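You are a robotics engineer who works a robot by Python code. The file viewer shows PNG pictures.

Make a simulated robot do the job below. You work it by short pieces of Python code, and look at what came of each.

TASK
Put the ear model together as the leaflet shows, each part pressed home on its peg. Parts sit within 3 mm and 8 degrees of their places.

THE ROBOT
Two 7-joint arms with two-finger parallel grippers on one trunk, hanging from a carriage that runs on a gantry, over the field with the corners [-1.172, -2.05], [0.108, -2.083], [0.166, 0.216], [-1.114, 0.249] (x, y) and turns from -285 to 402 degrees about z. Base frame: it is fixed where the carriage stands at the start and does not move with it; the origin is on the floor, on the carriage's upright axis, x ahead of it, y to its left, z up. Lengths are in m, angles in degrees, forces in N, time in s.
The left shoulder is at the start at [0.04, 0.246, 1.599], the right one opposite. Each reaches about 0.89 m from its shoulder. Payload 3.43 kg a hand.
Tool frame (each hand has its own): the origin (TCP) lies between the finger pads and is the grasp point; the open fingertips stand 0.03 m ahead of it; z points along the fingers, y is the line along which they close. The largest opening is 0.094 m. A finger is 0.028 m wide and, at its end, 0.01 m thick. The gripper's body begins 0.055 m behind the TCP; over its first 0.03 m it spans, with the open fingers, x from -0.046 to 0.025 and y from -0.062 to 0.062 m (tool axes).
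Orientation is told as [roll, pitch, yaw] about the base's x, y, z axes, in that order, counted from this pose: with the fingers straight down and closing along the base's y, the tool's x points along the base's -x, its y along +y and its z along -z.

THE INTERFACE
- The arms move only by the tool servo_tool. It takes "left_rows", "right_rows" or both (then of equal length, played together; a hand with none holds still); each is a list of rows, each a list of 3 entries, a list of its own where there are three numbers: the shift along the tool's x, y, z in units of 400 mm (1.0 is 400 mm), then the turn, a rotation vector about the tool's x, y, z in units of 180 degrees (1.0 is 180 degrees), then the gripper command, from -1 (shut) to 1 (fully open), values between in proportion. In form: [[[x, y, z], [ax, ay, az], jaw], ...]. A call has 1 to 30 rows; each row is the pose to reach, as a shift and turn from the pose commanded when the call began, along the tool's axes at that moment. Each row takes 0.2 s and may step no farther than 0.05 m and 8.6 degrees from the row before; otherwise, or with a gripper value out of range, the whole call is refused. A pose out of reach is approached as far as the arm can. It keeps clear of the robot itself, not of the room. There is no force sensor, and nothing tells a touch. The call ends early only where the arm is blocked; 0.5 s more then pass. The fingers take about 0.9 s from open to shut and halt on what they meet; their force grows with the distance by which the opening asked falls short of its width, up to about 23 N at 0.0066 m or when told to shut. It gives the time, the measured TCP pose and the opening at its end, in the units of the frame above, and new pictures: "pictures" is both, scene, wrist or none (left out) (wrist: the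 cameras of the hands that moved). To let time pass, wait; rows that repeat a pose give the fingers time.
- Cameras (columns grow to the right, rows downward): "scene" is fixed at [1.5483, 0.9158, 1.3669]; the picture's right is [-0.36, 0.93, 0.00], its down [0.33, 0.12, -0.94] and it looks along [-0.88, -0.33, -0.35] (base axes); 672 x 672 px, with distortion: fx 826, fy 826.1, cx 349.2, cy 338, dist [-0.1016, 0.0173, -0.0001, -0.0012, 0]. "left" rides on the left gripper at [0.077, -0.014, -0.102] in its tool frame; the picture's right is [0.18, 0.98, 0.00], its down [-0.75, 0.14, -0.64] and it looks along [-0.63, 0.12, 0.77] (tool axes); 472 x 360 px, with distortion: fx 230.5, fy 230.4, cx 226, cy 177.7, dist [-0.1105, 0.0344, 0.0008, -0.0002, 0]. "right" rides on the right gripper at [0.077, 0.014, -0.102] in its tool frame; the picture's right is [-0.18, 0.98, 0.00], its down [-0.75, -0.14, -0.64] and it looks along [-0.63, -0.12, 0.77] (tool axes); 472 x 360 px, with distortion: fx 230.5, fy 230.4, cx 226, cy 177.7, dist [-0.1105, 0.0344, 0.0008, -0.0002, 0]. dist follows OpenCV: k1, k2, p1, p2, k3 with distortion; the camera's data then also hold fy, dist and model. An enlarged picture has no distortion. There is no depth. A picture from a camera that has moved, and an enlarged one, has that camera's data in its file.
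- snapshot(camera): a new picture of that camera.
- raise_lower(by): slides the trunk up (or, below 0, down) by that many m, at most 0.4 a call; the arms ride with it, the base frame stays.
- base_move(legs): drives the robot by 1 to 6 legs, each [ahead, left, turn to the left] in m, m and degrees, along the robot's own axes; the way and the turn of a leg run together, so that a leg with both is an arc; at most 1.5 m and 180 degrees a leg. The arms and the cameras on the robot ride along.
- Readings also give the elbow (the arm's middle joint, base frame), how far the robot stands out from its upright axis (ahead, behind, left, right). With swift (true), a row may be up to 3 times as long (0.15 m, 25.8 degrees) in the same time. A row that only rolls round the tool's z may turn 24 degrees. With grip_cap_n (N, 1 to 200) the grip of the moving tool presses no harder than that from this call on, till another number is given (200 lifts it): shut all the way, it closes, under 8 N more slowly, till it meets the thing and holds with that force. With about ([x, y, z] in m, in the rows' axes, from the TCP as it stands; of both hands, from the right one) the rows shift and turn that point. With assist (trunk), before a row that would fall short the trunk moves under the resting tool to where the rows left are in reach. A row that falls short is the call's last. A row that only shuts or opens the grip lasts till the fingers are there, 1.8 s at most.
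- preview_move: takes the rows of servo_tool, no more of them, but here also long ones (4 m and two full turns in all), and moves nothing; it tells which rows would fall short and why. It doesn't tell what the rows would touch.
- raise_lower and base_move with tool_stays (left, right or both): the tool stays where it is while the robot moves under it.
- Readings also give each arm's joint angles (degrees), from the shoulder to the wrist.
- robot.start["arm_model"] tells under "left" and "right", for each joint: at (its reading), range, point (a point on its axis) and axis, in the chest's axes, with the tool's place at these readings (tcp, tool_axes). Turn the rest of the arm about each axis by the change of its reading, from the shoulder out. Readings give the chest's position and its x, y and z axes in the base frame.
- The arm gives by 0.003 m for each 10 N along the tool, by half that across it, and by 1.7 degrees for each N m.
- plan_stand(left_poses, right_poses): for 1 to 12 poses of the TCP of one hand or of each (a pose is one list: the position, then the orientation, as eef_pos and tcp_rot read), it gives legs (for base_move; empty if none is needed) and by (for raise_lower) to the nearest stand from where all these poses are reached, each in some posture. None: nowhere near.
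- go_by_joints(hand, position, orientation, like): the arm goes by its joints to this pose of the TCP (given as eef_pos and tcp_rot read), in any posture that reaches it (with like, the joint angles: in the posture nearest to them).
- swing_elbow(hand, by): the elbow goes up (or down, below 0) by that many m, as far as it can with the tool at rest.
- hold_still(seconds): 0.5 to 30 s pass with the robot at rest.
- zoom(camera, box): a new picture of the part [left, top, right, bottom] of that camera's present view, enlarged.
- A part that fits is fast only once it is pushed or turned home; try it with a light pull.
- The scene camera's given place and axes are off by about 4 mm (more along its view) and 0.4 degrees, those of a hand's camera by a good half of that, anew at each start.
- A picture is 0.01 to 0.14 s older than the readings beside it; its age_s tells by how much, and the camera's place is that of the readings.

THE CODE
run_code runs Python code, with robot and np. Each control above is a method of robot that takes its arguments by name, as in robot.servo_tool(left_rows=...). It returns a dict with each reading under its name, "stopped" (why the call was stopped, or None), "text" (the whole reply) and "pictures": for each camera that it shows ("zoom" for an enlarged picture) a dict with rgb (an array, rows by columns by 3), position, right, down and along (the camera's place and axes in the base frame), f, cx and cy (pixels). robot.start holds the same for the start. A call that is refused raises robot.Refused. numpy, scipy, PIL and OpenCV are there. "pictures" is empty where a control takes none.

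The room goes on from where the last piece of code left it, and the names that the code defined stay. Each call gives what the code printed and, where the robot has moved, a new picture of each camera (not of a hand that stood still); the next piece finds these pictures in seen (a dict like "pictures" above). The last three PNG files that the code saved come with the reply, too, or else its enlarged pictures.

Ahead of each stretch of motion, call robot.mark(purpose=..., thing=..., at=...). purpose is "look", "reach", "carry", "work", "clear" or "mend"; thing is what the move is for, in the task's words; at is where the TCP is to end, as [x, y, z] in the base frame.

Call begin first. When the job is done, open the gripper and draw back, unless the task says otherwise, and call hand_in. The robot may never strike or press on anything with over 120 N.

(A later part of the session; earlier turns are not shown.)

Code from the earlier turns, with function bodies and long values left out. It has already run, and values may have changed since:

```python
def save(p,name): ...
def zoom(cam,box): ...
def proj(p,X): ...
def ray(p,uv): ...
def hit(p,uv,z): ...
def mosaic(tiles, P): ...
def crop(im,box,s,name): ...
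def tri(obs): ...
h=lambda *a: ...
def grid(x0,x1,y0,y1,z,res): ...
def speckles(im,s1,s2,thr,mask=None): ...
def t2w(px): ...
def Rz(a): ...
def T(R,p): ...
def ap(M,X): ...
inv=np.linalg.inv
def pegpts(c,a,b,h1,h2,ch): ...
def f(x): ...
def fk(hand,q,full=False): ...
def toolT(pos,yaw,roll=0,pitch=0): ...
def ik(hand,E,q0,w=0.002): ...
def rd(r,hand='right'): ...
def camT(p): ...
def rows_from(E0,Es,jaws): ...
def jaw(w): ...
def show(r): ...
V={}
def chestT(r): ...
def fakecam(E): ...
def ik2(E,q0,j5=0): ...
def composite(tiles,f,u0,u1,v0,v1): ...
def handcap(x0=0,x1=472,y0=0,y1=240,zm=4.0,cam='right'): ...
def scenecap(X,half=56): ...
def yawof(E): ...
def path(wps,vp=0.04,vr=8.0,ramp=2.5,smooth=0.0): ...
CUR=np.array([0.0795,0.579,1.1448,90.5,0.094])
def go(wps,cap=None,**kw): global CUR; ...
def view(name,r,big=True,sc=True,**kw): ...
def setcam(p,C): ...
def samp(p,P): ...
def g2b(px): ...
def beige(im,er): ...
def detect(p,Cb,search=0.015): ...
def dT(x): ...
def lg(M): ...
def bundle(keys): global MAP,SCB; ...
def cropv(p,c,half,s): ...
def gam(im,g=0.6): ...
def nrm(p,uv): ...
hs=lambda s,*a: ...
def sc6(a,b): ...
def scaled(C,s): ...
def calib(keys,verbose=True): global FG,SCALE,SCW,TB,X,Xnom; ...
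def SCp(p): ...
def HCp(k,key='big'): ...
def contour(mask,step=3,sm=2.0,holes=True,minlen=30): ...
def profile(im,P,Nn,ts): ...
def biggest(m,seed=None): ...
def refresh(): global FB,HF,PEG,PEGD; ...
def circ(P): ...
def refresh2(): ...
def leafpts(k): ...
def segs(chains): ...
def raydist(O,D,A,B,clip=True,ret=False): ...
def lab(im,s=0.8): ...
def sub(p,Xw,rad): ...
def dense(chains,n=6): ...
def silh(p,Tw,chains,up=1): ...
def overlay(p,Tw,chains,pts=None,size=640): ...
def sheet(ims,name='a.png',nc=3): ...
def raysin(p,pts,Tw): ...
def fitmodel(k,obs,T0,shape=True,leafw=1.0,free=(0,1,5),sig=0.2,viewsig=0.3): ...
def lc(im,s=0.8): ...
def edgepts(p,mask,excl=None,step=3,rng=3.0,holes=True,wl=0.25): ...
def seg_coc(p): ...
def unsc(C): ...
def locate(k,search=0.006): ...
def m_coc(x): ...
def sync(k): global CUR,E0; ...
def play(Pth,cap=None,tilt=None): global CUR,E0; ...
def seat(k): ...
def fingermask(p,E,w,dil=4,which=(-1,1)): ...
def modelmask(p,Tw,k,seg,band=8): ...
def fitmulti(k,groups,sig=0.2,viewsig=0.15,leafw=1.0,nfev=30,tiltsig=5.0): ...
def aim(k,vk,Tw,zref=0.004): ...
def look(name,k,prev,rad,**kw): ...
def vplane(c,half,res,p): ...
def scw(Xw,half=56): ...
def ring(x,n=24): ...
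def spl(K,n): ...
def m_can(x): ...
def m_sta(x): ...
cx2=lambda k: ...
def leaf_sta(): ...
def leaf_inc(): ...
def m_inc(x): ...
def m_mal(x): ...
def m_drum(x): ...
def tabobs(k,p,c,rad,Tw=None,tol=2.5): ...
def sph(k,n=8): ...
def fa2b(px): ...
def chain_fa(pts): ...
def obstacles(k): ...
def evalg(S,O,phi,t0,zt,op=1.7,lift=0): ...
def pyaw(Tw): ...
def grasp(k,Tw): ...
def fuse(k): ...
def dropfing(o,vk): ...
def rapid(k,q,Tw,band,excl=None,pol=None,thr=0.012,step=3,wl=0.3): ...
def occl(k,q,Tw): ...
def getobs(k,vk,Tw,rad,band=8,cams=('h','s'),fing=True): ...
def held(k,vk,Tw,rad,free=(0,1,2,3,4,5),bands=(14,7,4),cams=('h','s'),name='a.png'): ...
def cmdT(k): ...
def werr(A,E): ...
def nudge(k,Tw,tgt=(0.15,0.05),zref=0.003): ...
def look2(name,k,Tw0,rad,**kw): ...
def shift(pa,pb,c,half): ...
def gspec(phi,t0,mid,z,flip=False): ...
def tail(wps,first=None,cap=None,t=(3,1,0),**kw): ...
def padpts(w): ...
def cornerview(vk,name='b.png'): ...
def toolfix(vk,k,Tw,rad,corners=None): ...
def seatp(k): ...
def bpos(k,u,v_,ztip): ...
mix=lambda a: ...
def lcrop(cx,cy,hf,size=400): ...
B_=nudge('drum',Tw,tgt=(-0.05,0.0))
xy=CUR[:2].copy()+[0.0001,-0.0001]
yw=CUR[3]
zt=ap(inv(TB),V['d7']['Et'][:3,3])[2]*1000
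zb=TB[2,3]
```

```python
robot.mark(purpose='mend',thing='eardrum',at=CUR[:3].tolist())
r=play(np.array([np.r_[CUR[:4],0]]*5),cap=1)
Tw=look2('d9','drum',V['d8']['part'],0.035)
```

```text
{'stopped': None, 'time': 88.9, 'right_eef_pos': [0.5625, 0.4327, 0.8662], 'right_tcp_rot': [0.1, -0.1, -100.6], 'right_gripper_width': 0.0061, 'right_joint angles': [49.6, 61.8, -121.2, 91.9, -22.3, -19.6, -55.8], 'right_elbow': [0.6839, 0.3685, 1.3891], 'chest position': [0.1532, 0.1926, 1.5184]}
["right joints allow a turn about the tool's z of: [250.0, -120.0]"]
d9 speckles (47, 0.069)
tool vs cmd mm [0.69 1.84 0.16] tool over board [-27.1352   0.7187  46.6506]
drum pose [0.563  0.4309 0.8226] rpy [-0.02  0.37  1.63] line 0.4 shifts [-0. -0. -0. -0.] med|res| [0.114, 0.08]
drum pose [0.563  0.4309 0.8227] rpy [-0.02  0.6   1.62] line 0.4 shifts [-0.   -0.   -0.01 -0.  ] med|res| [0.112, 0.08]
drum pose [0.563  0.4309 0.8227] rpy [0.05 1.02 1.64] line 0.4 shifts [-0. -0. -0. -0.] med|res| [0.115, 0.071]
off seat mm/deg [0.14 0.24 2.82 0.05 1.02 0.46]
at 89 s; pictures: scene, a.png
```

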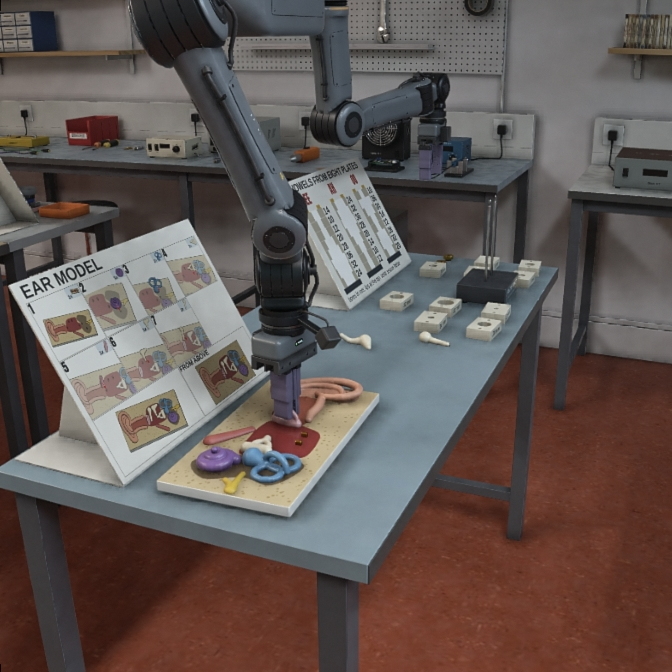

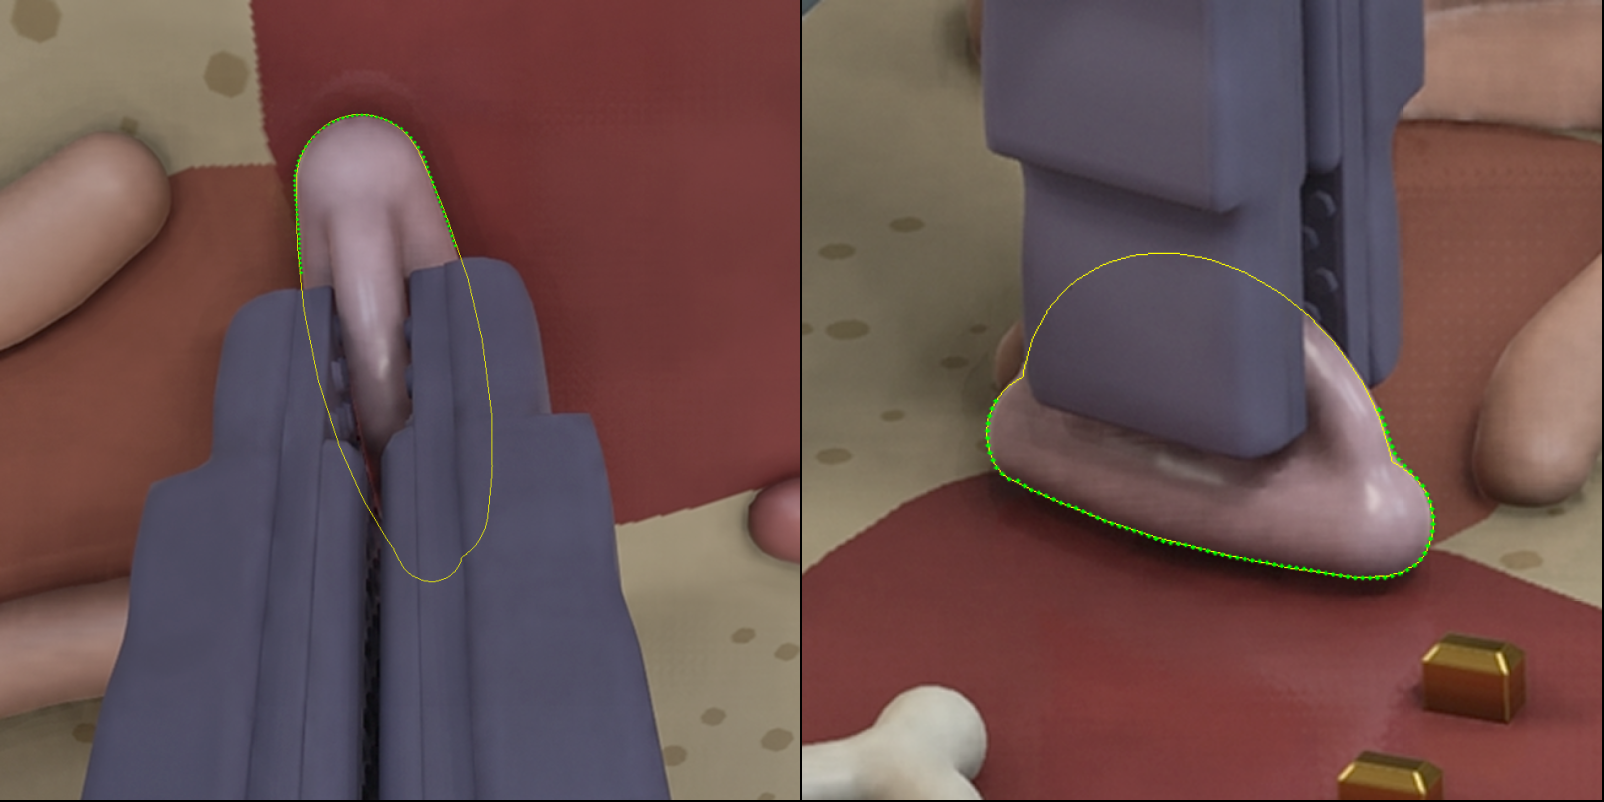

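```python
zb=TB[2,3]
robot.mark(purpose='work',thing='eardrum',at=[*xy,zb+0.044])
r=play(np.array([[*xy,zb+z/1000,yw,0] for z in (46,45,43,40.5,38,36,36,36,40,43.3)]),cap=200)
r=play(np.array([[*xy,zb+z/1000,yw,0] for z in (43.5,43.5,43.5,43.7,44.2,45,46,47,47)]),cap=1)
Tw=look2('d10','drum',seatp('drum')@T(np.eye(3),[0,0,0.001]),0.035)
```

```text
{'stopped': None, 'time': 91.1, 'right_eef_pos': [0.5624, 0.4323, 0.8633], 'right_tcp_rot': [0.2, 0.0, -100.6], 'right_gripper_width': 0.0051, 'right_joint angles': [49.1, 61.3, -120.9, 91.3, -22.1, -19.6, -55.8], 'right_elbow': [0.6813, 0.367, 1.3837], 'chest position': [0.1533, 0.1926, 1.518]}
["right joints allow a turn about the tool's z of: [250.0, -120.0]"]
{'stopped': None, 'time': 93.0, 'right_eef_pos': [0.5624, 0.4318, 0.8661], 'right_tcp_rot': [0.2, 0.1, -100.7], 'right_gripper_width': 0.0057, 'right_joint angles': [49.3, 61.8, -120.9, 91.9, -22.2, -19.9, -55.9], 'right_elbow': [0.6859, 0.3707, 1.3852], 'chest position': [0.1532, 0.1926, 1.5184]}
["right joints allow a turn about the tool's z of: [250.0, -120.0]"]
d10 speckles (47, 0.071)
tool vs cmd mm [ 0.54  1.46 -0.57] tool over board [-27.2885   0.2789  46.4296]
drum pose [0.5629 0.4305 0.8238] rpy [0.33 1.65 1.67] line 0.4 shifts [-0. -0. -0. -0.] med|res| [0.108, 0.081]
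drum pose [0.5629 0.4305 0.8237] rpy [0.32 1.15 1.64] line 0.4 shifts [-0. -0. -0. -0.] med|res| [0.113, 0.077]
drum pose [0.5629 0.4305 0.8237] rpy [0.25 0.9  1.62] line 0.4 shifts [-0. -0. -0. -0.] med|res| [0.115, 0.079]
off seat mm/deg [ 0.05 -0.22  3.85  0.25  0.91  0.44]
at 93 s; pictures: scene, a.png
```

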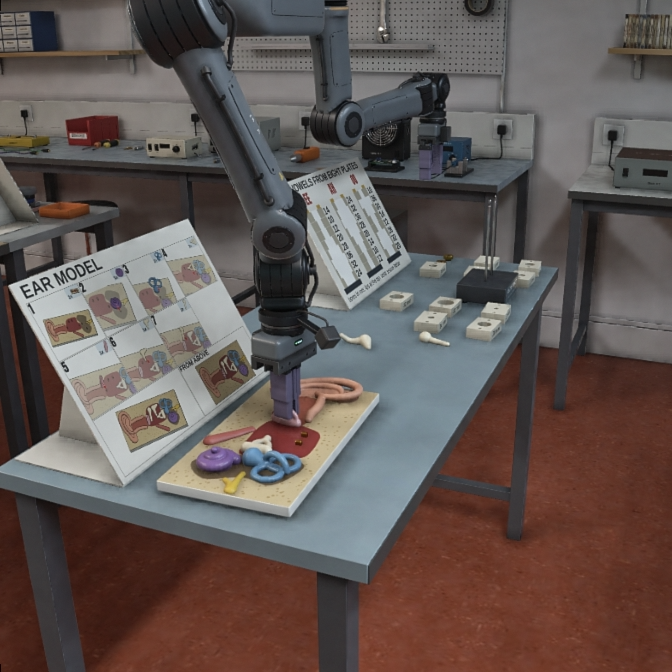

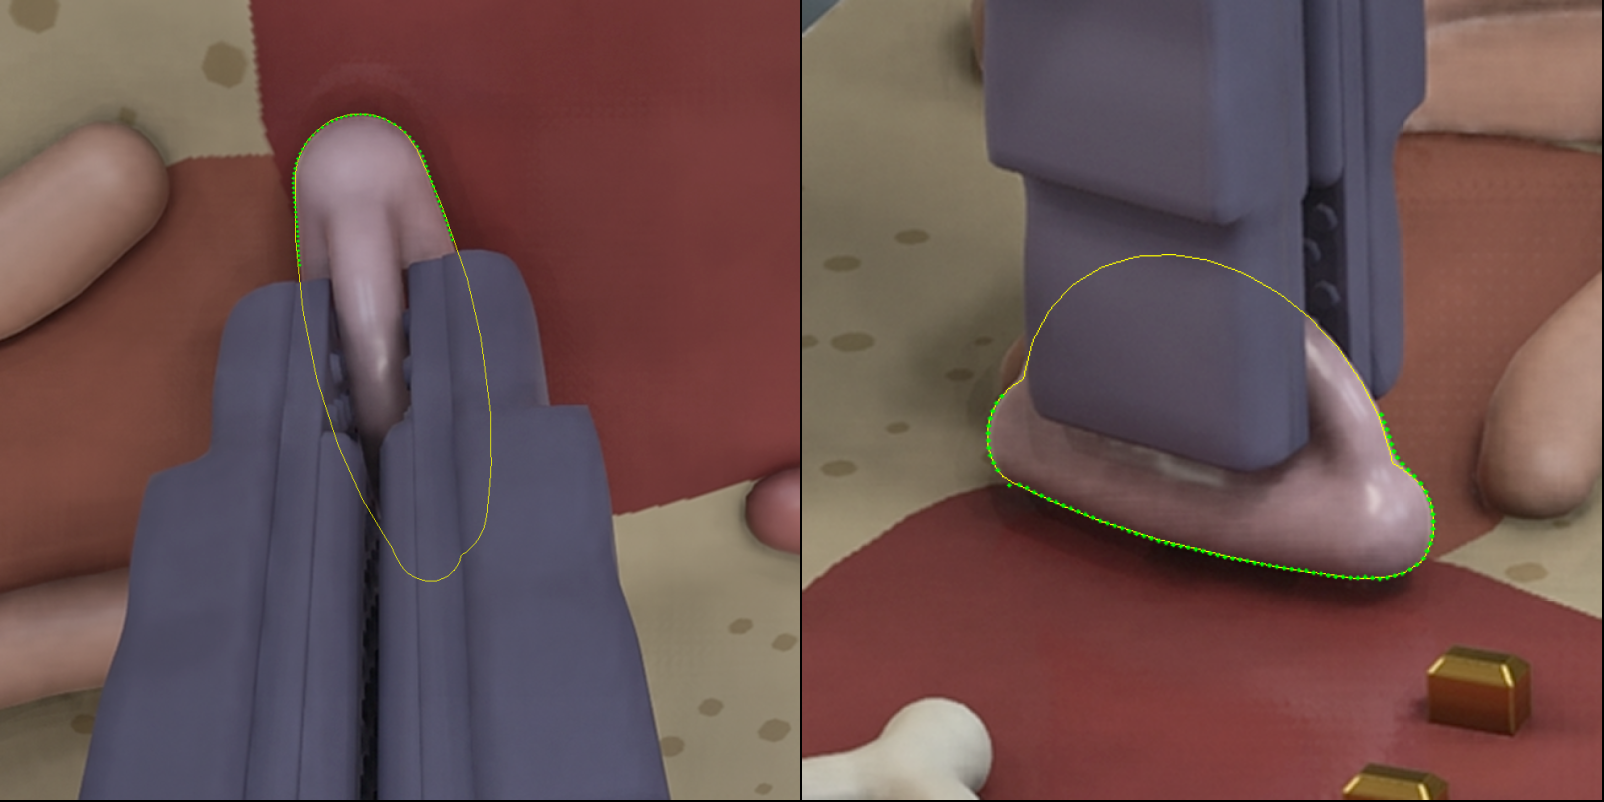

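```python
zb=TB[2,3]; xy=xy+[0.0001,0.0002]
robot.mark(purpose='work',thing='eardrum',at=[*xy,zb+0.043])
r=play(np.array([[*xy,zb+z/1000,yw,0] for z in (45.5,43.5,41,38,35,32.5,31,31,31)]),cap=200)
Tw=look2('d11','drum',seatp('drum'),0.035)
```

```text
{'stopped': None, 'time': 94.9, 'right_eef_pos': [0.5636, 0.4321, 0.8615], 'right_tcp_rot': [-0.1, -0.1, -100.8], 'right_gripper_width': 0.0048, 'right_joint angles': [48.7, 61.1, -120.6, 90.9, -22.0, -19.2, -55.9], 'right_elbow': [0.681, 0.367, 1.3848], 'chest position': [0.1544, 0.1945, 1.5188]}
["right joints allow a turn about the tool's z of: [250.0, -130.0]"]
d11 speckles (47, 0.064)
tool vs cmd mm [ 0.74  1.7  11.73] tool over board [-27.0085   0.6646  42.8414]
drum pose [0.5632 0.4308 0.8203] rpy [ 0.01 -0.75  1.74] line 0.4 shifts [-0. -0. -0. -0.] med|res| [0.105, 0.064]
drum pose [0.5632 0.4308 0.8203] rpy [-0.01 -0.7   1.77] line 0.4 shifts [-0. -0. -0. -0.] med|res| [0.099, 0.065]
drum pose [0.5632 0.4308 0.8203] rpy [-0.01 -0.7   1.78] line 0.4 shifts [-0. -0. -0. -0.] med|res| [0.102, 0.066]
off seat mm/deg [ 0.29 -0.03  0.52 -0.01 -0.7   0.61]
at 95 s; pictures: scene, right, a.png
```

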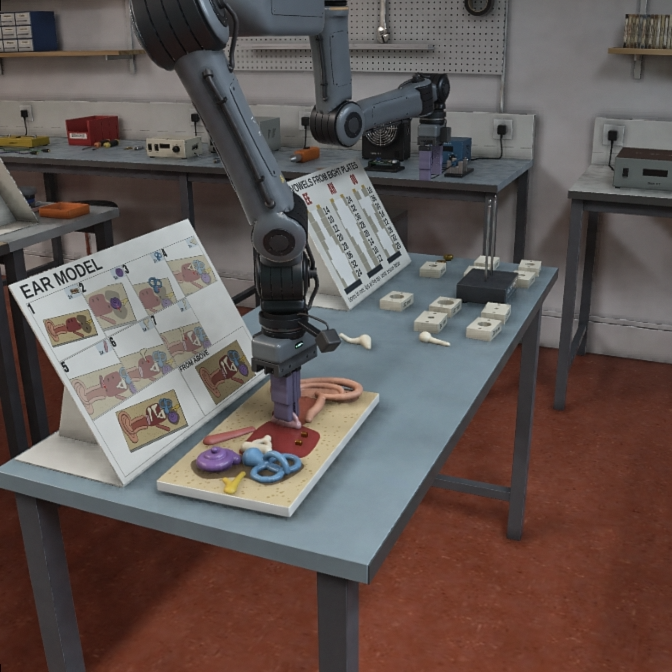

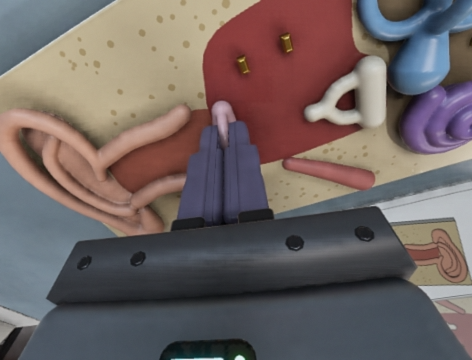

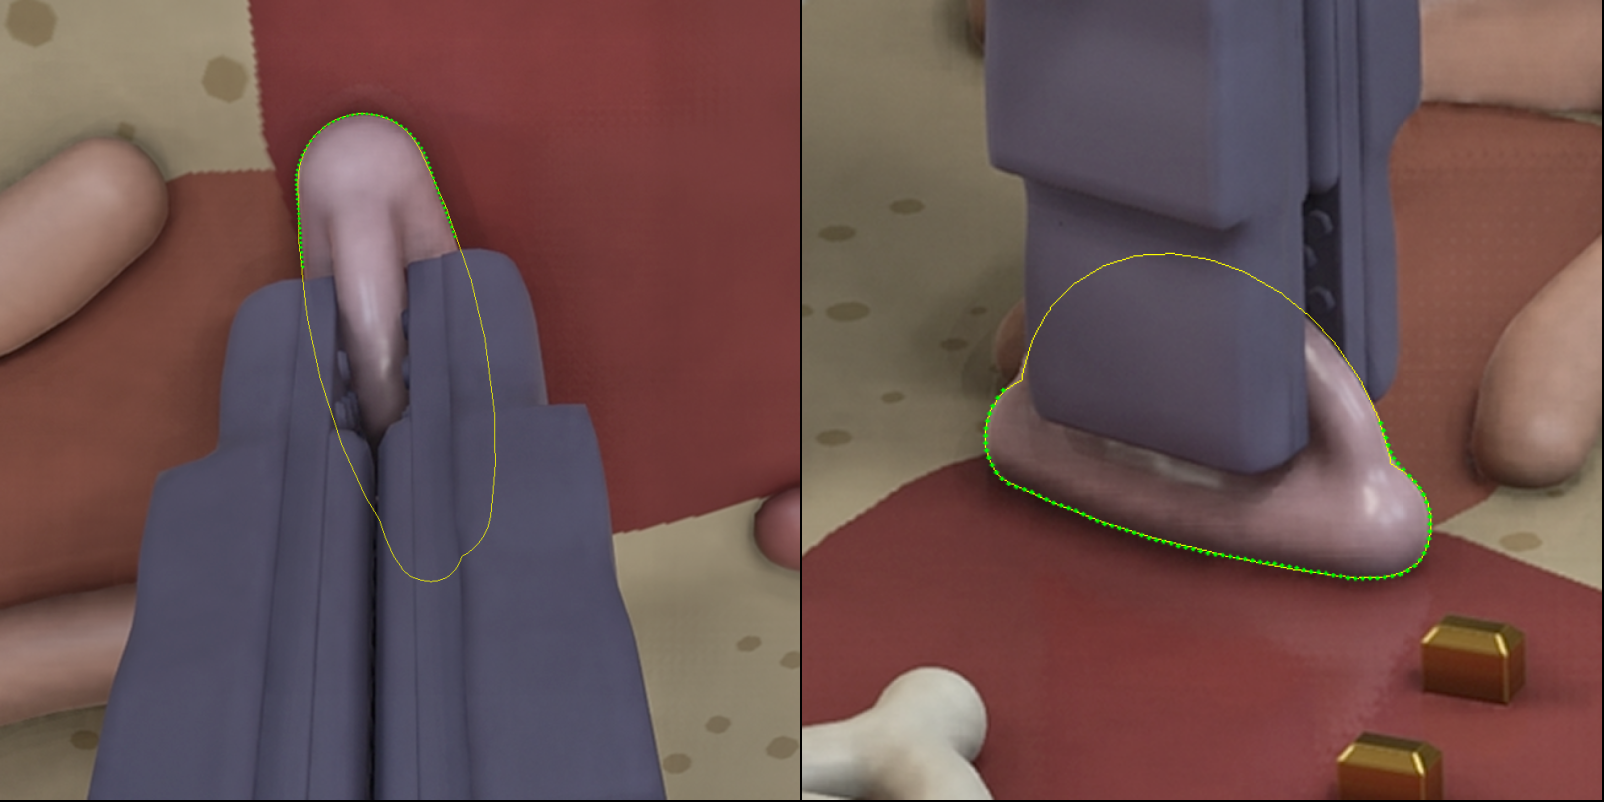

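```python
zb=TB[2,3]
robot.mark(purpose='work',thing='eardrum',at=[*xy,zb+0.047])
r=play(np.array([[*xy,zb+z/1000,yw,w] for z,w in ((36,0),(40.5,0),(42.3,0),(42.3,0.011),(44.5,0.011),(45,0.011),(45,0.011))]),cap=200)
r=play(np.array([[*xy,zb+z/1000,yw,w] for z,w in ((45,0),(45,0),(45,0),(45.5,0),(46.5,0),(47.5,0),(47.5,0))]),cap=1)
Tw=look2('d12','drum',seatp('drum')@T(np.eye(3),[0,0,0.001]),0.035)
```

```text
{'stopped': None, 'time': 97.2, 'right_eef_pos': [0.5625, 0.4338, 0.8632], 'right_tcp_rot': [0.2, 0.0, -100.8], 'right_gripper_width': 0.0109, 'right_joint angles': [48.9, 61.5, -120.4, 91.3, -22.4, -19.5, -56.0], 'right_elbow': [0.6808, 0.3713, 1.3858], 'chest position': [0.1533, 0.1948, 1.519]}
["right joints allow a turn about the tool's z of: [250.0, -120.0]"]
{'stopped': None, 'time': 99.9, 'right_eef_pos': [0.5631, 0.4321, 0.867], 'right_tcp_rot': [0.2, 0.0, -100.8], 'right_gripper_width': 0.0059, 'right_joint angles': [49.1, 62.0, -120.4, 92.0, -22.6, -19.8, -56.1], 'right_elbow': [0.685, 0.3657, 1.3867], 'chest position': [0.1533, 0.1948, 1.519]}
["right joints allow a turn about the tool's z of: [240.0, -120.0]"]
d12 speckles (47, 0.063)
tool vs cmd mm [ 0.64  1.9  -0.34] tool over board [-27.0581   0.8138  47.16  ]
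drum pose [0.5629 0.4307 0.8222] rpy [2.8  1.   1.69] line 0.4 shifts [-0. -0. -0. -0.] med|res| [0.106, 0.075]
drum pose [0.5629 0.4307 0.8222] rpy [2.8  1.01 1.67] line 0.4 shifts [-0. -0. -0. -0.] med|res| [0.115, 0.073]
drum pose [0.5629 0.4307 0.8222] rpy [2.8  1.   1.66] line 0.4 shifts [-0. -0. -0. -0.] med|res| [0.111, 0.072]
off seat mm/deg [ 0.01 -0.12  2.43  2.8   1.01  0.47]
at 100 s; pictures: scene, right, a.png
```

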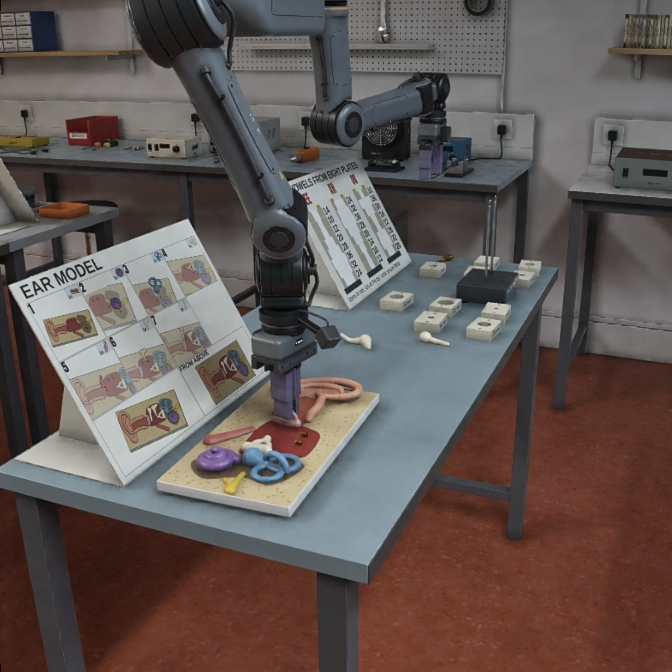

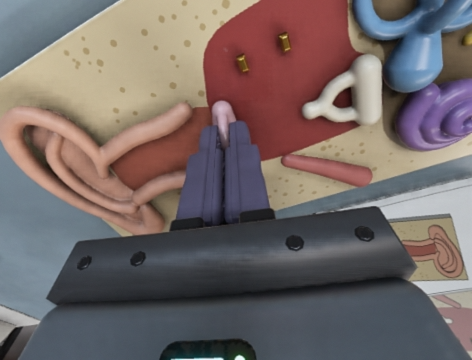

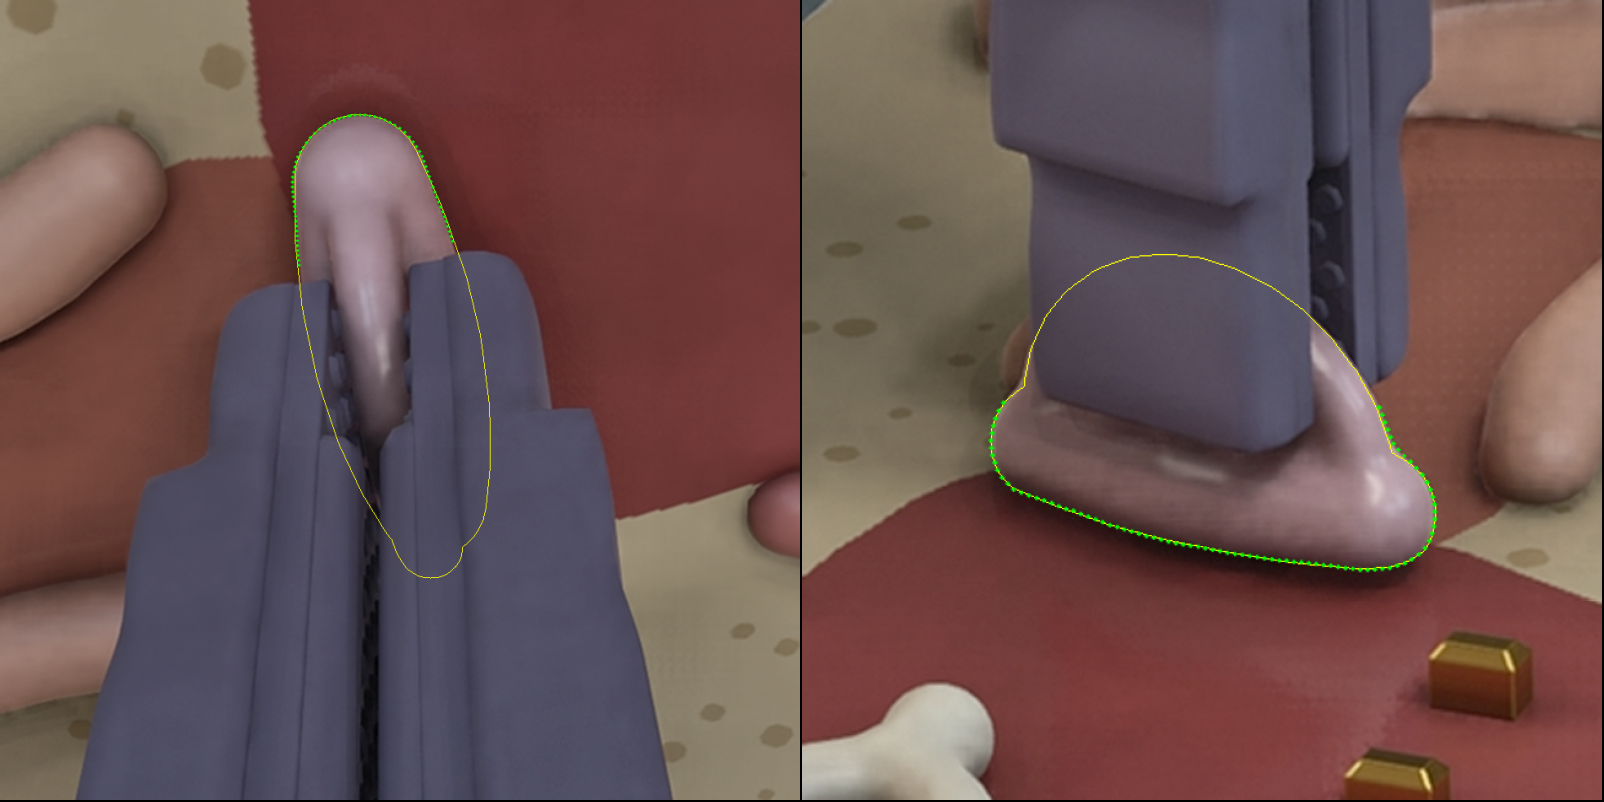

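```python
zb=TB[2,3]
robot.mark(purpose='work',thing='eardrum',at=[*xy,zb+0.046])
r=play(np.array([[*xy,zb+z/1000,yw+a,0] for z,a in ((46.8,1.5),(46.3,3),(46.3,3))]),cap=3)
Tw=look2('d13','drum',V['d12']['part']@T(Rz(np.radians(2.5)),[0,0,-0.001]),0.035)
r=play(np.array([np.r_[CUR[:4],0.016]]),cap=200)
Tw=look2('d14','drum',seatp('drum')@T(Rz(np.radians(1)),[0,0,0]),0.035)
```

```text
{'stopped': None, 'time': 100.6, 'right_eef_pos': [0.5626, 0.4321, 0.8668], 'right_tcp_rot': [0.1, 0.0, -97.9], 'right_gripper_width': 0.0059, 'right_joint angles': [49.3, 61.8, -120.8, 91.8, -22.4, -19.7, -58.6], 'right_elbow': [0.6818, 0.3667, 1.386], 'chest position': [0.1533, 0.1948, 1.519]}
["right joints allow a turn about the tool's z of: [250.0, -120.0]"]
d13 speckles (48, 0.07)
tool vs cmd mm [0.73 2.09 0.24] tool over board [-27.0178   1.0396  46.4705]
drum pose [0.5631 0.4308 0.8216] rpy [2.43 0.71 4.48] line 0.4 shifts [-0. -0. -0. -0.] med|res| [0.114, 0.071]
drum pose [0.5631 0.4308 0.8217] rpy [2.42 0.74 4.5 ] line 0.4 shifts [-0. -0. -0. -0.] med|res| [0.115, 0.079]
drum pose [0.5631 0.4308 0.8217] rpy [2.4  0.72 4.5 ] line 0.4 shifts [-0. -0. -0. -0.] med|res| [0.114, 0.077]
off seat mm/deg [0.23 0.01 1.83 2.38 0.79 3.32]
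{'stopped': None, 'time': 101.4, 'right_eef_pos': [0.5632, 0.4314, 0.8665], 'right_tcp_rot': [0.1, 0.0, -97.9], 'right_gripper_width': 0.0161, 'right_joint angles': [49.3, 61.9, -120.9, 91.9, -22.2, -19.8, -58.7], 'right_elbow': [0.6842, 0.3679, 1.3875], 'chest position': [0.1533, 0.1948, 1.519]}
["right joints allow a turn about the tool's z of: [250.0, -120.0]"]
d14 speckles (47, 0.115)
tool vs cmd mm [1.11 1.04 0.27] tool over board [-26.6623  -0.0791  46.4626]
drum pose [0.5632 0.4307 0.8204] rpy [ 0.07 -0.53  3.4 ] line 0.4 shifts [-0.   -0.01 -0.01 -0.  ] med|res| [0.101, 0.083]
drum pose [0.5632 0.4307 0.8204] rpy [ 0.13 -0.6   3.36] line 0.4 shifts [-0.   -0.01 -0.01 -0.  ] med|res| [0.103, 0.079]
drum pose [0.5632 0.4307 0.8204] rpy [ 0.11 -0.56  3.37] line 0.4 shifts [-0.   -0.01 -0.01 -0.  ] med|res| [0.101, 0.079]
off seat mm/deg [ 0.25 -0.16  0.55  0.12 -0.56  2.2 ]
at 101 s; pictures: scene, right, a.png
```

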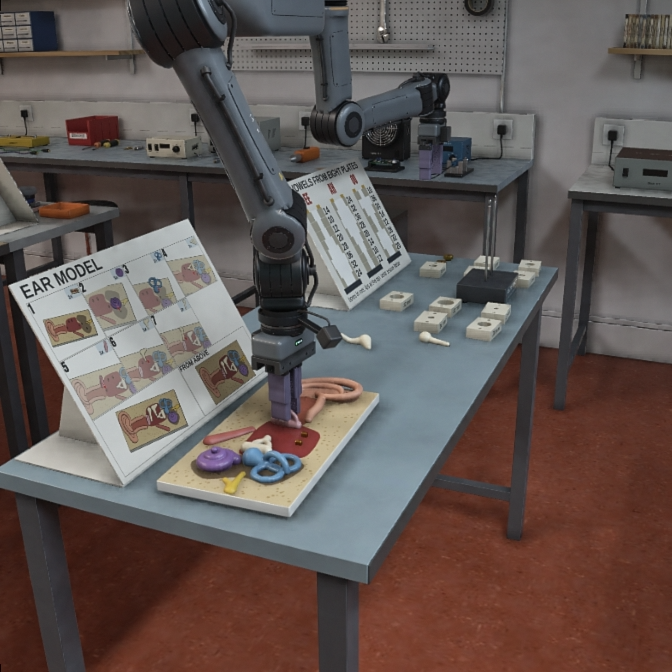

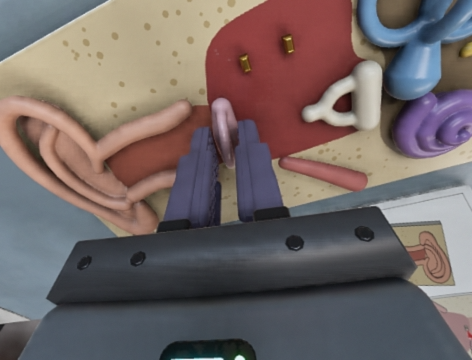

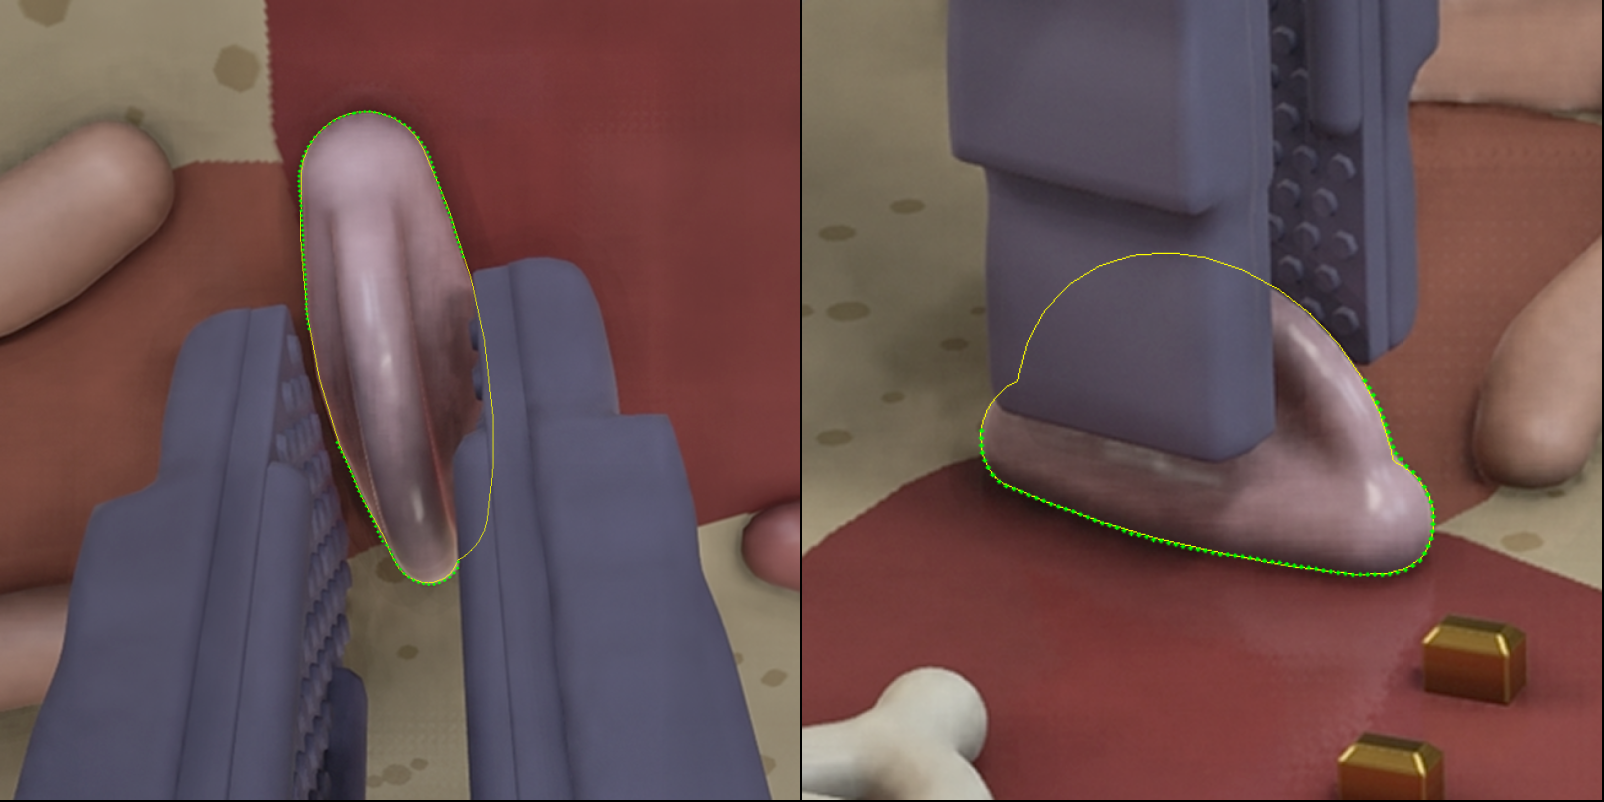

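```python
zb=TB[2,3]
robot.mark(purpose='mend',thing='eardrum',at=[*xy,zb+0.044])
r=play(np.array([[*xy,zb+z/1000,yw+a,w] for z,a,w in ((45.3,1.2,0.012),(44.5,0,0.012),(44.5,0,0),(42.5,0,0),(40,0,0),(38,0,0),(37.5,0,0),(37.5,0,0),(41,0,0),(42.8,0,0))]),cap=200)
r=play(np.array([[*xy,zb+z/1000,yw+a,0] for z,a in ((42.8,0),(42.8,0),(42.8,0),(42.8,1.2),(42.8,2.5),(42.8,2.5))]),cap=2)
Tw=look2('d15','drum',seatp('drum')@T(Rz(np.radians(1.5)),[0,0,0]),0.035)
r=play(np.array([np.r_[CUR[:4],0.016]]),cap=200)
Tw=look2('d16','drum',seatp('drum')@T(Rz(np.radians(1)),[0,0,0]),0.035)
```

```text
{'stopped': None, 'time': 104.3, 'right_eef_pos': [0.5629, 0.4314, 0.8635], 'right_tcp_rot': [0.0, 0.1, -100.8], 'right_gripper_width': 0.0052, 'right_joint angles': [48.5, 61.6, -120.0, 91.3, -22.4, -19.6, -56.2], 'right_elbow': [0.683, 0.3666, 1.3831], 'chest position': [0.1535, 0.1949, 1.5188]}
["right joints allow a turn about the tool's z of: [250.0, -120.0]"]
{'stopped': None, 'time': 105.6, 'right_eef_pos': [0.5623, 0.4326, 0.8628], 'right_tcp_rot': [-0.1, 0.0, -98.5], 'right_gripper_width': 0.006, 'right_joint angles': [50.0, 61.1, -122.4, 91.1, -21.3, -19.0, -57.7], 'right_elbow': [0.6816, 0.3736, 1.3845], 'chest position': [0.1533, 0.1948, 1.5191]}
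["right joints allow a turn about the tool's z of: [250.0, -120.0]"]
d15 speckles (47, 0.069)
tool vs cmd mm [0.87 1.91 0.34] tool over board [-26.8572   0.8017  43.1348]
drum pose [0.5633 0.4307 0.8205] rpy [-0.04 -0.97  3.63] line 0.4 shifts [-0. -0. -0. -0.] med|res| [0.105, 0.069]
drum pose [0.5633 0.4307 0.8205] rpy [-0.06 -0.89  3.65] line 0.4 shifts [-0. -0. -0. -0.] med|res| [0.099, 0.065]
drum pose [0.5633 0.4307 0.8205] rpy [ 0.01 -0.77  3.62] line 0.4 shifts [-0. -0. -0. -0.] med|res| [0.108, 0.07]
off seat mm/deg [ 0.41 -0.16  0.64  0.02 -0.77  2.45]
{'stopped': None, 'time': 106.5, 'right_eef_pos': [0.5634, 0.4316, 0.8619], 'right_tcp_rot': [-0.2, 0.0, -98.4], 'right_gripper_width': 0.0156, 'right_joint angles': [49.9, 61.0, -122.5, 91.0, -21.2, -18.9, -57.7], 'right_elbow': [0.6816, 0.3736, 1.3845], 'chest position': [0.1533, 0.1948, 1.519]}
["right joints allow a turn about the tool's z of: [250.0, -120.0]"]
d16 speckles (45, 0.086)
tool vs cmd mm [ 1.04  1.58 -0.25] tool over board [-26.7113   0.5261  42.5725]
drum pose [0.5632 0.4306 0.8204] rpy [ 0.16 -0.54  3.5 ] line 0.4 shifts [-0.   -0.01 -0.   -0.  ] med|res| [0.11, 0.078]
drum pose [0.5632 0.4306 0.8204] rpy [ 0.12 -0.55  3.53] line 0.4 shifts [-0.   -0.01 -0.01 -0.  ] med|res| [0.093, 0.075]
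drum pose [0.5632 0.4306 0.8204] rpy [ 0.11 -0.5   3.52] line 0.4 shifts [-0.   -0.01 -0.01 -0.  ] med|res| [0.089, 0.074]
off seat mm/deg [ 0.3  -0.17  0.54  0.12 -0.5   2.35]
at 107 s; pictures: scene, right, a.png
```

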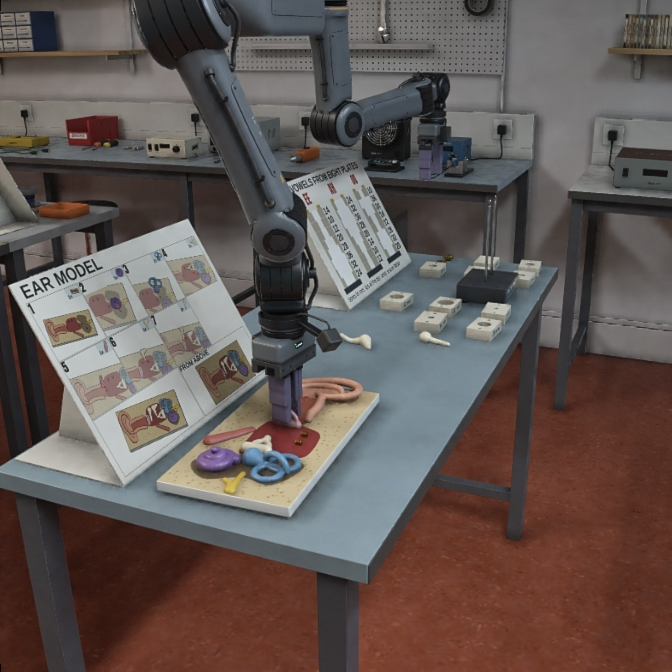

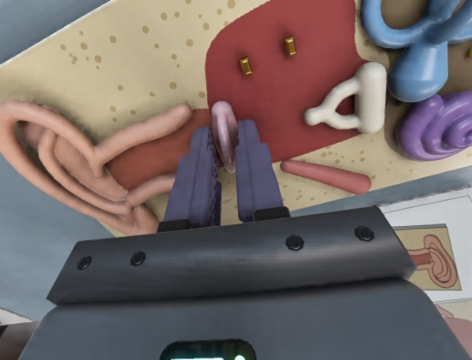

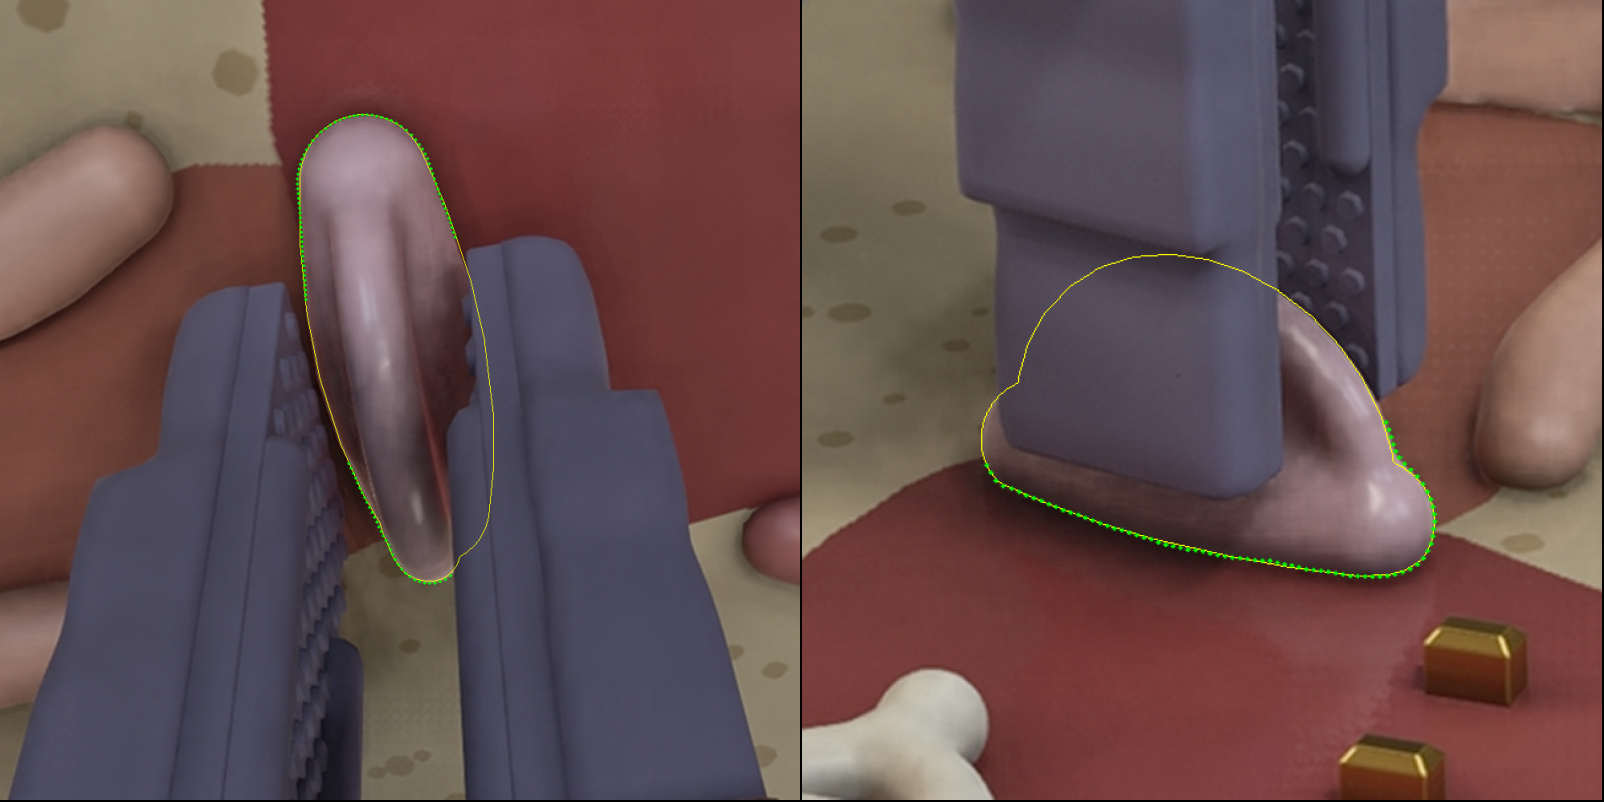

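```python
zb=TB[2,3]
robot.mark(purpose='mend',thing='eardrum',at=[*xy,zb+0.044])
r=play(np.array([[*xy,zb+z/1000,yw+a,w] for z,a,w in ((44.5,1.5,0.011),(44.5,1.5,0),(44.5,0,0),(44.5,-1.5,0),(44.5,-1.5,0))]),cap=2)
Tw=look2('d17','drum',seatp('drum'),0.035)
r=play(np.array([np.r_[CUR[:4],0.016]]),cap=200)
Tw=look2('d18','drum',seatp('drum'),0.035)
```

```text
{'stopped': None, 'time': 108.7, 'right_eef_pos': [0.563, 0.4324, 0.8638], 'right_tcp_rot': [-0.2, -0.1, -102.4], 'right_gripper_width': 0.0055, 'right_joint angles': [49.5, 61.5, -121.4, 91.3, -21.8, -19.2, -54.2], 'right_elbow': [0.681, 0.3705, 1.3868], 'chest position': [0.1533, 0.1948, 1.5191]}
["right joints allow a turn about the tool's z of: [240.0, -130.0]"]
d17 speckles (48, 0.068)
tool vs cmd mm [0.86 1.97 0.09] tool over board [-26.8743   0.9322  44.5494]
drum pose [0.5631 0.4306 0.8205] rpy [ 0.08 -0.76  0.09] line 0.4 shifts [-0.   -0.   -0.01 -0.  ] med|res| [0.107, 0.072]
drum pose [0.5631 0.4306 0.8205] rpy [ 0.09 -0.86  0.08] line 0.4 shifts [-0.   -0.   -0.01 -0.  ] med|res| [0.107, 0.073]
drum pose [0.5631 0.4306 0.8205] rpy [ 0.07 -0.78  0.1 ] line 0.4 shifts [-0.   -0.   -0.01 -0.  ] med|res| [0.111, 0.074]
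off seat mm/deg [ 0.17 -0.17  0.59  0.07 -0.78 -1.07]
{'stopped': None, 'time': 109.5, 'right_eef_pos': [0.5631, 0.4324, 0.8638], 'right_tcp_rot': [-0.2, -0.1, -102.5], 'right_gripper_width': 0.0156, 'right_joint angles': [49.4, 61.5, -121.3, 91.3, -21.8, -19.2, -54.1], 'right_elbow': [0.681, 0.3705, 1.3868], 'chest position': [0.1533, 0.1948, 1.5191]}
["right joints allow a turn about the tool's z of: [240.0, -130.0]"]
d18 speckles (47, 0.112)
tool vs cmd mm [0.95 1.97 0.  ] tool over board [-26.8569   0.9449  44.5425]
drum pose [0.5631 0.4306 0.8203] rpy [ 0.01 -0.56 -0.27] line 0.4 shifts [-0.   -0.01 -0.01 -0.  ] med|res| [0.105, 0.089]
drum pose [0.5631 0.4306 0.8203] rpy [ 0.06 -0.57 -0.29] line 0.4 shifts [-0.   -0.01 -0.01 -0.  ] med|res| [0.093, 0.098]
drum pose [0.5631 0.4306 0.8203] rpy [ 0.03 -0.6  -0.28] line 0.4 shifts [-0.   -0.01 -0.01 -0.  ] med|res| [0.092, 0.086]
off seat mm/deg [ 0.12 -0.15  0.52  0.02 -0.6  -1.46]
at 110 s; pictures: scene, right, a.png
```

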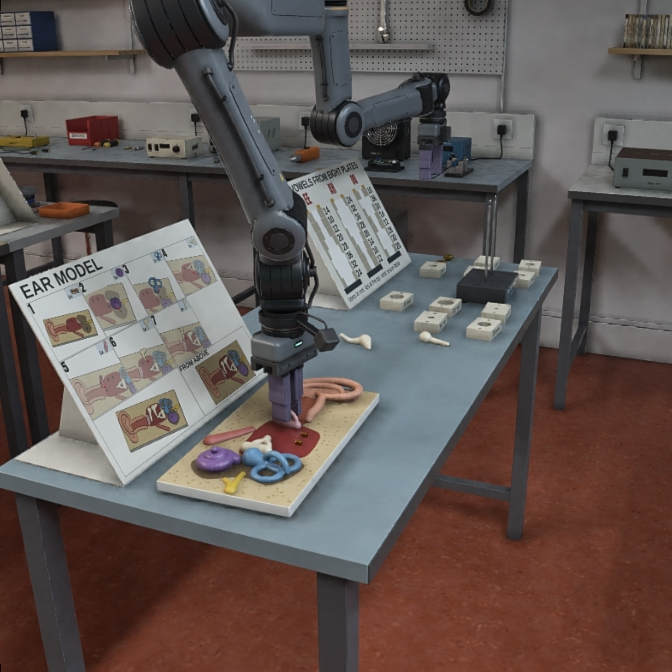

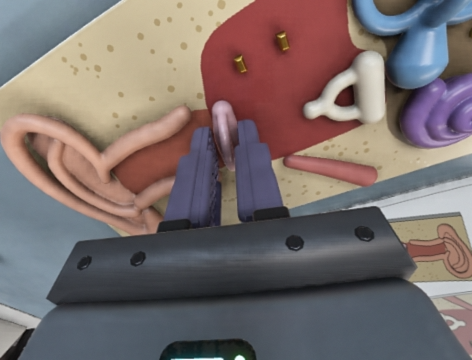

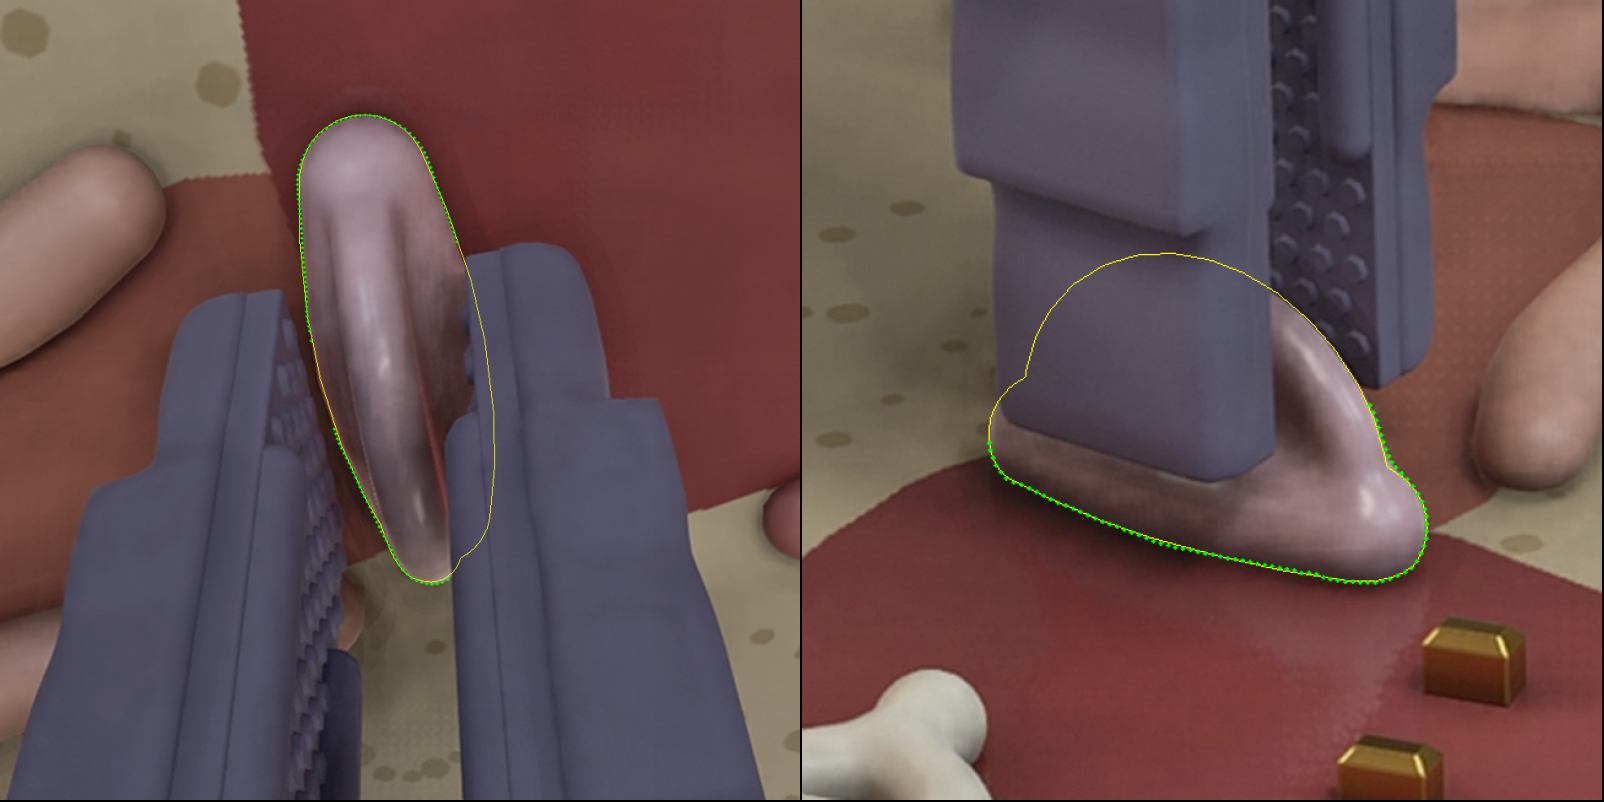

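```python
sync('d18'); Tw=V['d18']['part']; c=CUR.copy()
ctr=ap(Tw,[0,0,0.0435]); 
robot.mark(purpose='mend',thing='eardrum',at=(ap(seatp('drum'),[0,0,0.0435+0.0092])).tolist())
tg=ap(seatp('drum'),[0,0,0.0435]); y1=pyaw(TB)+78.3
rows_=[np.r_[ctr,c[3],0.011],np.r_[ctr,c[3],0]]+[np.r_[ctr[:2],ctr[2]+d/1000,c[3],0] for d in (3,9,15)]
top=np.r_[tg[:2],ctr[2]+0.018]; rows_.append(np.r_[top,c[3]-7,0])
a0=c[3]-7; a1=y1+7; fr=np.cumsum([14,20,23,23,23,23,22,16]); 
rows_+=[np.r_[top,a0+(a1-a0)*f_/fr[-1],0] for f_ in fr]
rows_+=[np.r_[tg[:2],tg[2]+d/1000,y1+a,0] for d,a in ((16,1),(12.5,0),(10.3,0),(9.2,0))]
print(np.abs(np.diff([r_[3] for r_ in rows_])).max())
r=play(np.array(rows_))
Tw=look2('e1','drum',seatp('drum')@T(np.eye(3),[0,0,0.009]),0.035)
```

```text
23.005274011398456
{'stopped': None, 'time': 113.6, 'right_eef_pos': [0.5616, 0.4303, 0.8727], 'right_tcp_rot': [-0.1, 0.0, 79.8], 'right_gripper_width': 0.0052, 'right_joint angles': [27.7, 65.6, -90.4, 92.4, -30.3, -23.6, 114.0], 'right_elbow': [0.6959, 0.3159, 1.3719], 'chest position': [0.153, 0.1937, 1.5196]}
["right joints allow a turn about the tool's z of: [60.0, -300.0]"]
e1 speckles (69, 0.103)
tool vs cmd mm [-0.54 -0.05 -0.59] tool over board [-27.8895  -0.5192  52.7406]
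drum pose [0.5626 0.4324 0.8292] rpy [ 0.57 -0.89  2.55] line 0.4 shifts [-0. -0.  0.  0.] med|res| [0.084, 0.155]
drum pose [0.5625 0.4322 0.8294] rpy [-0.11 -0.68  2.6 ] line 0.4 shifts [ 0.  0. -0.  0.] med|res| [0.121, 0.136]
drum pose [0.5625 0.4322 0.8294] rpy [-0.37 -0.72  2.66] line 0.4 shifts [ 0.  0. -0.  0.] med|res| [0.084, 0.164]
off seat mm/deg [-0.46  1.48  9.66 -0.36 -0.73  1.49]
at 114 s; pictures: scene, right, a.png
```

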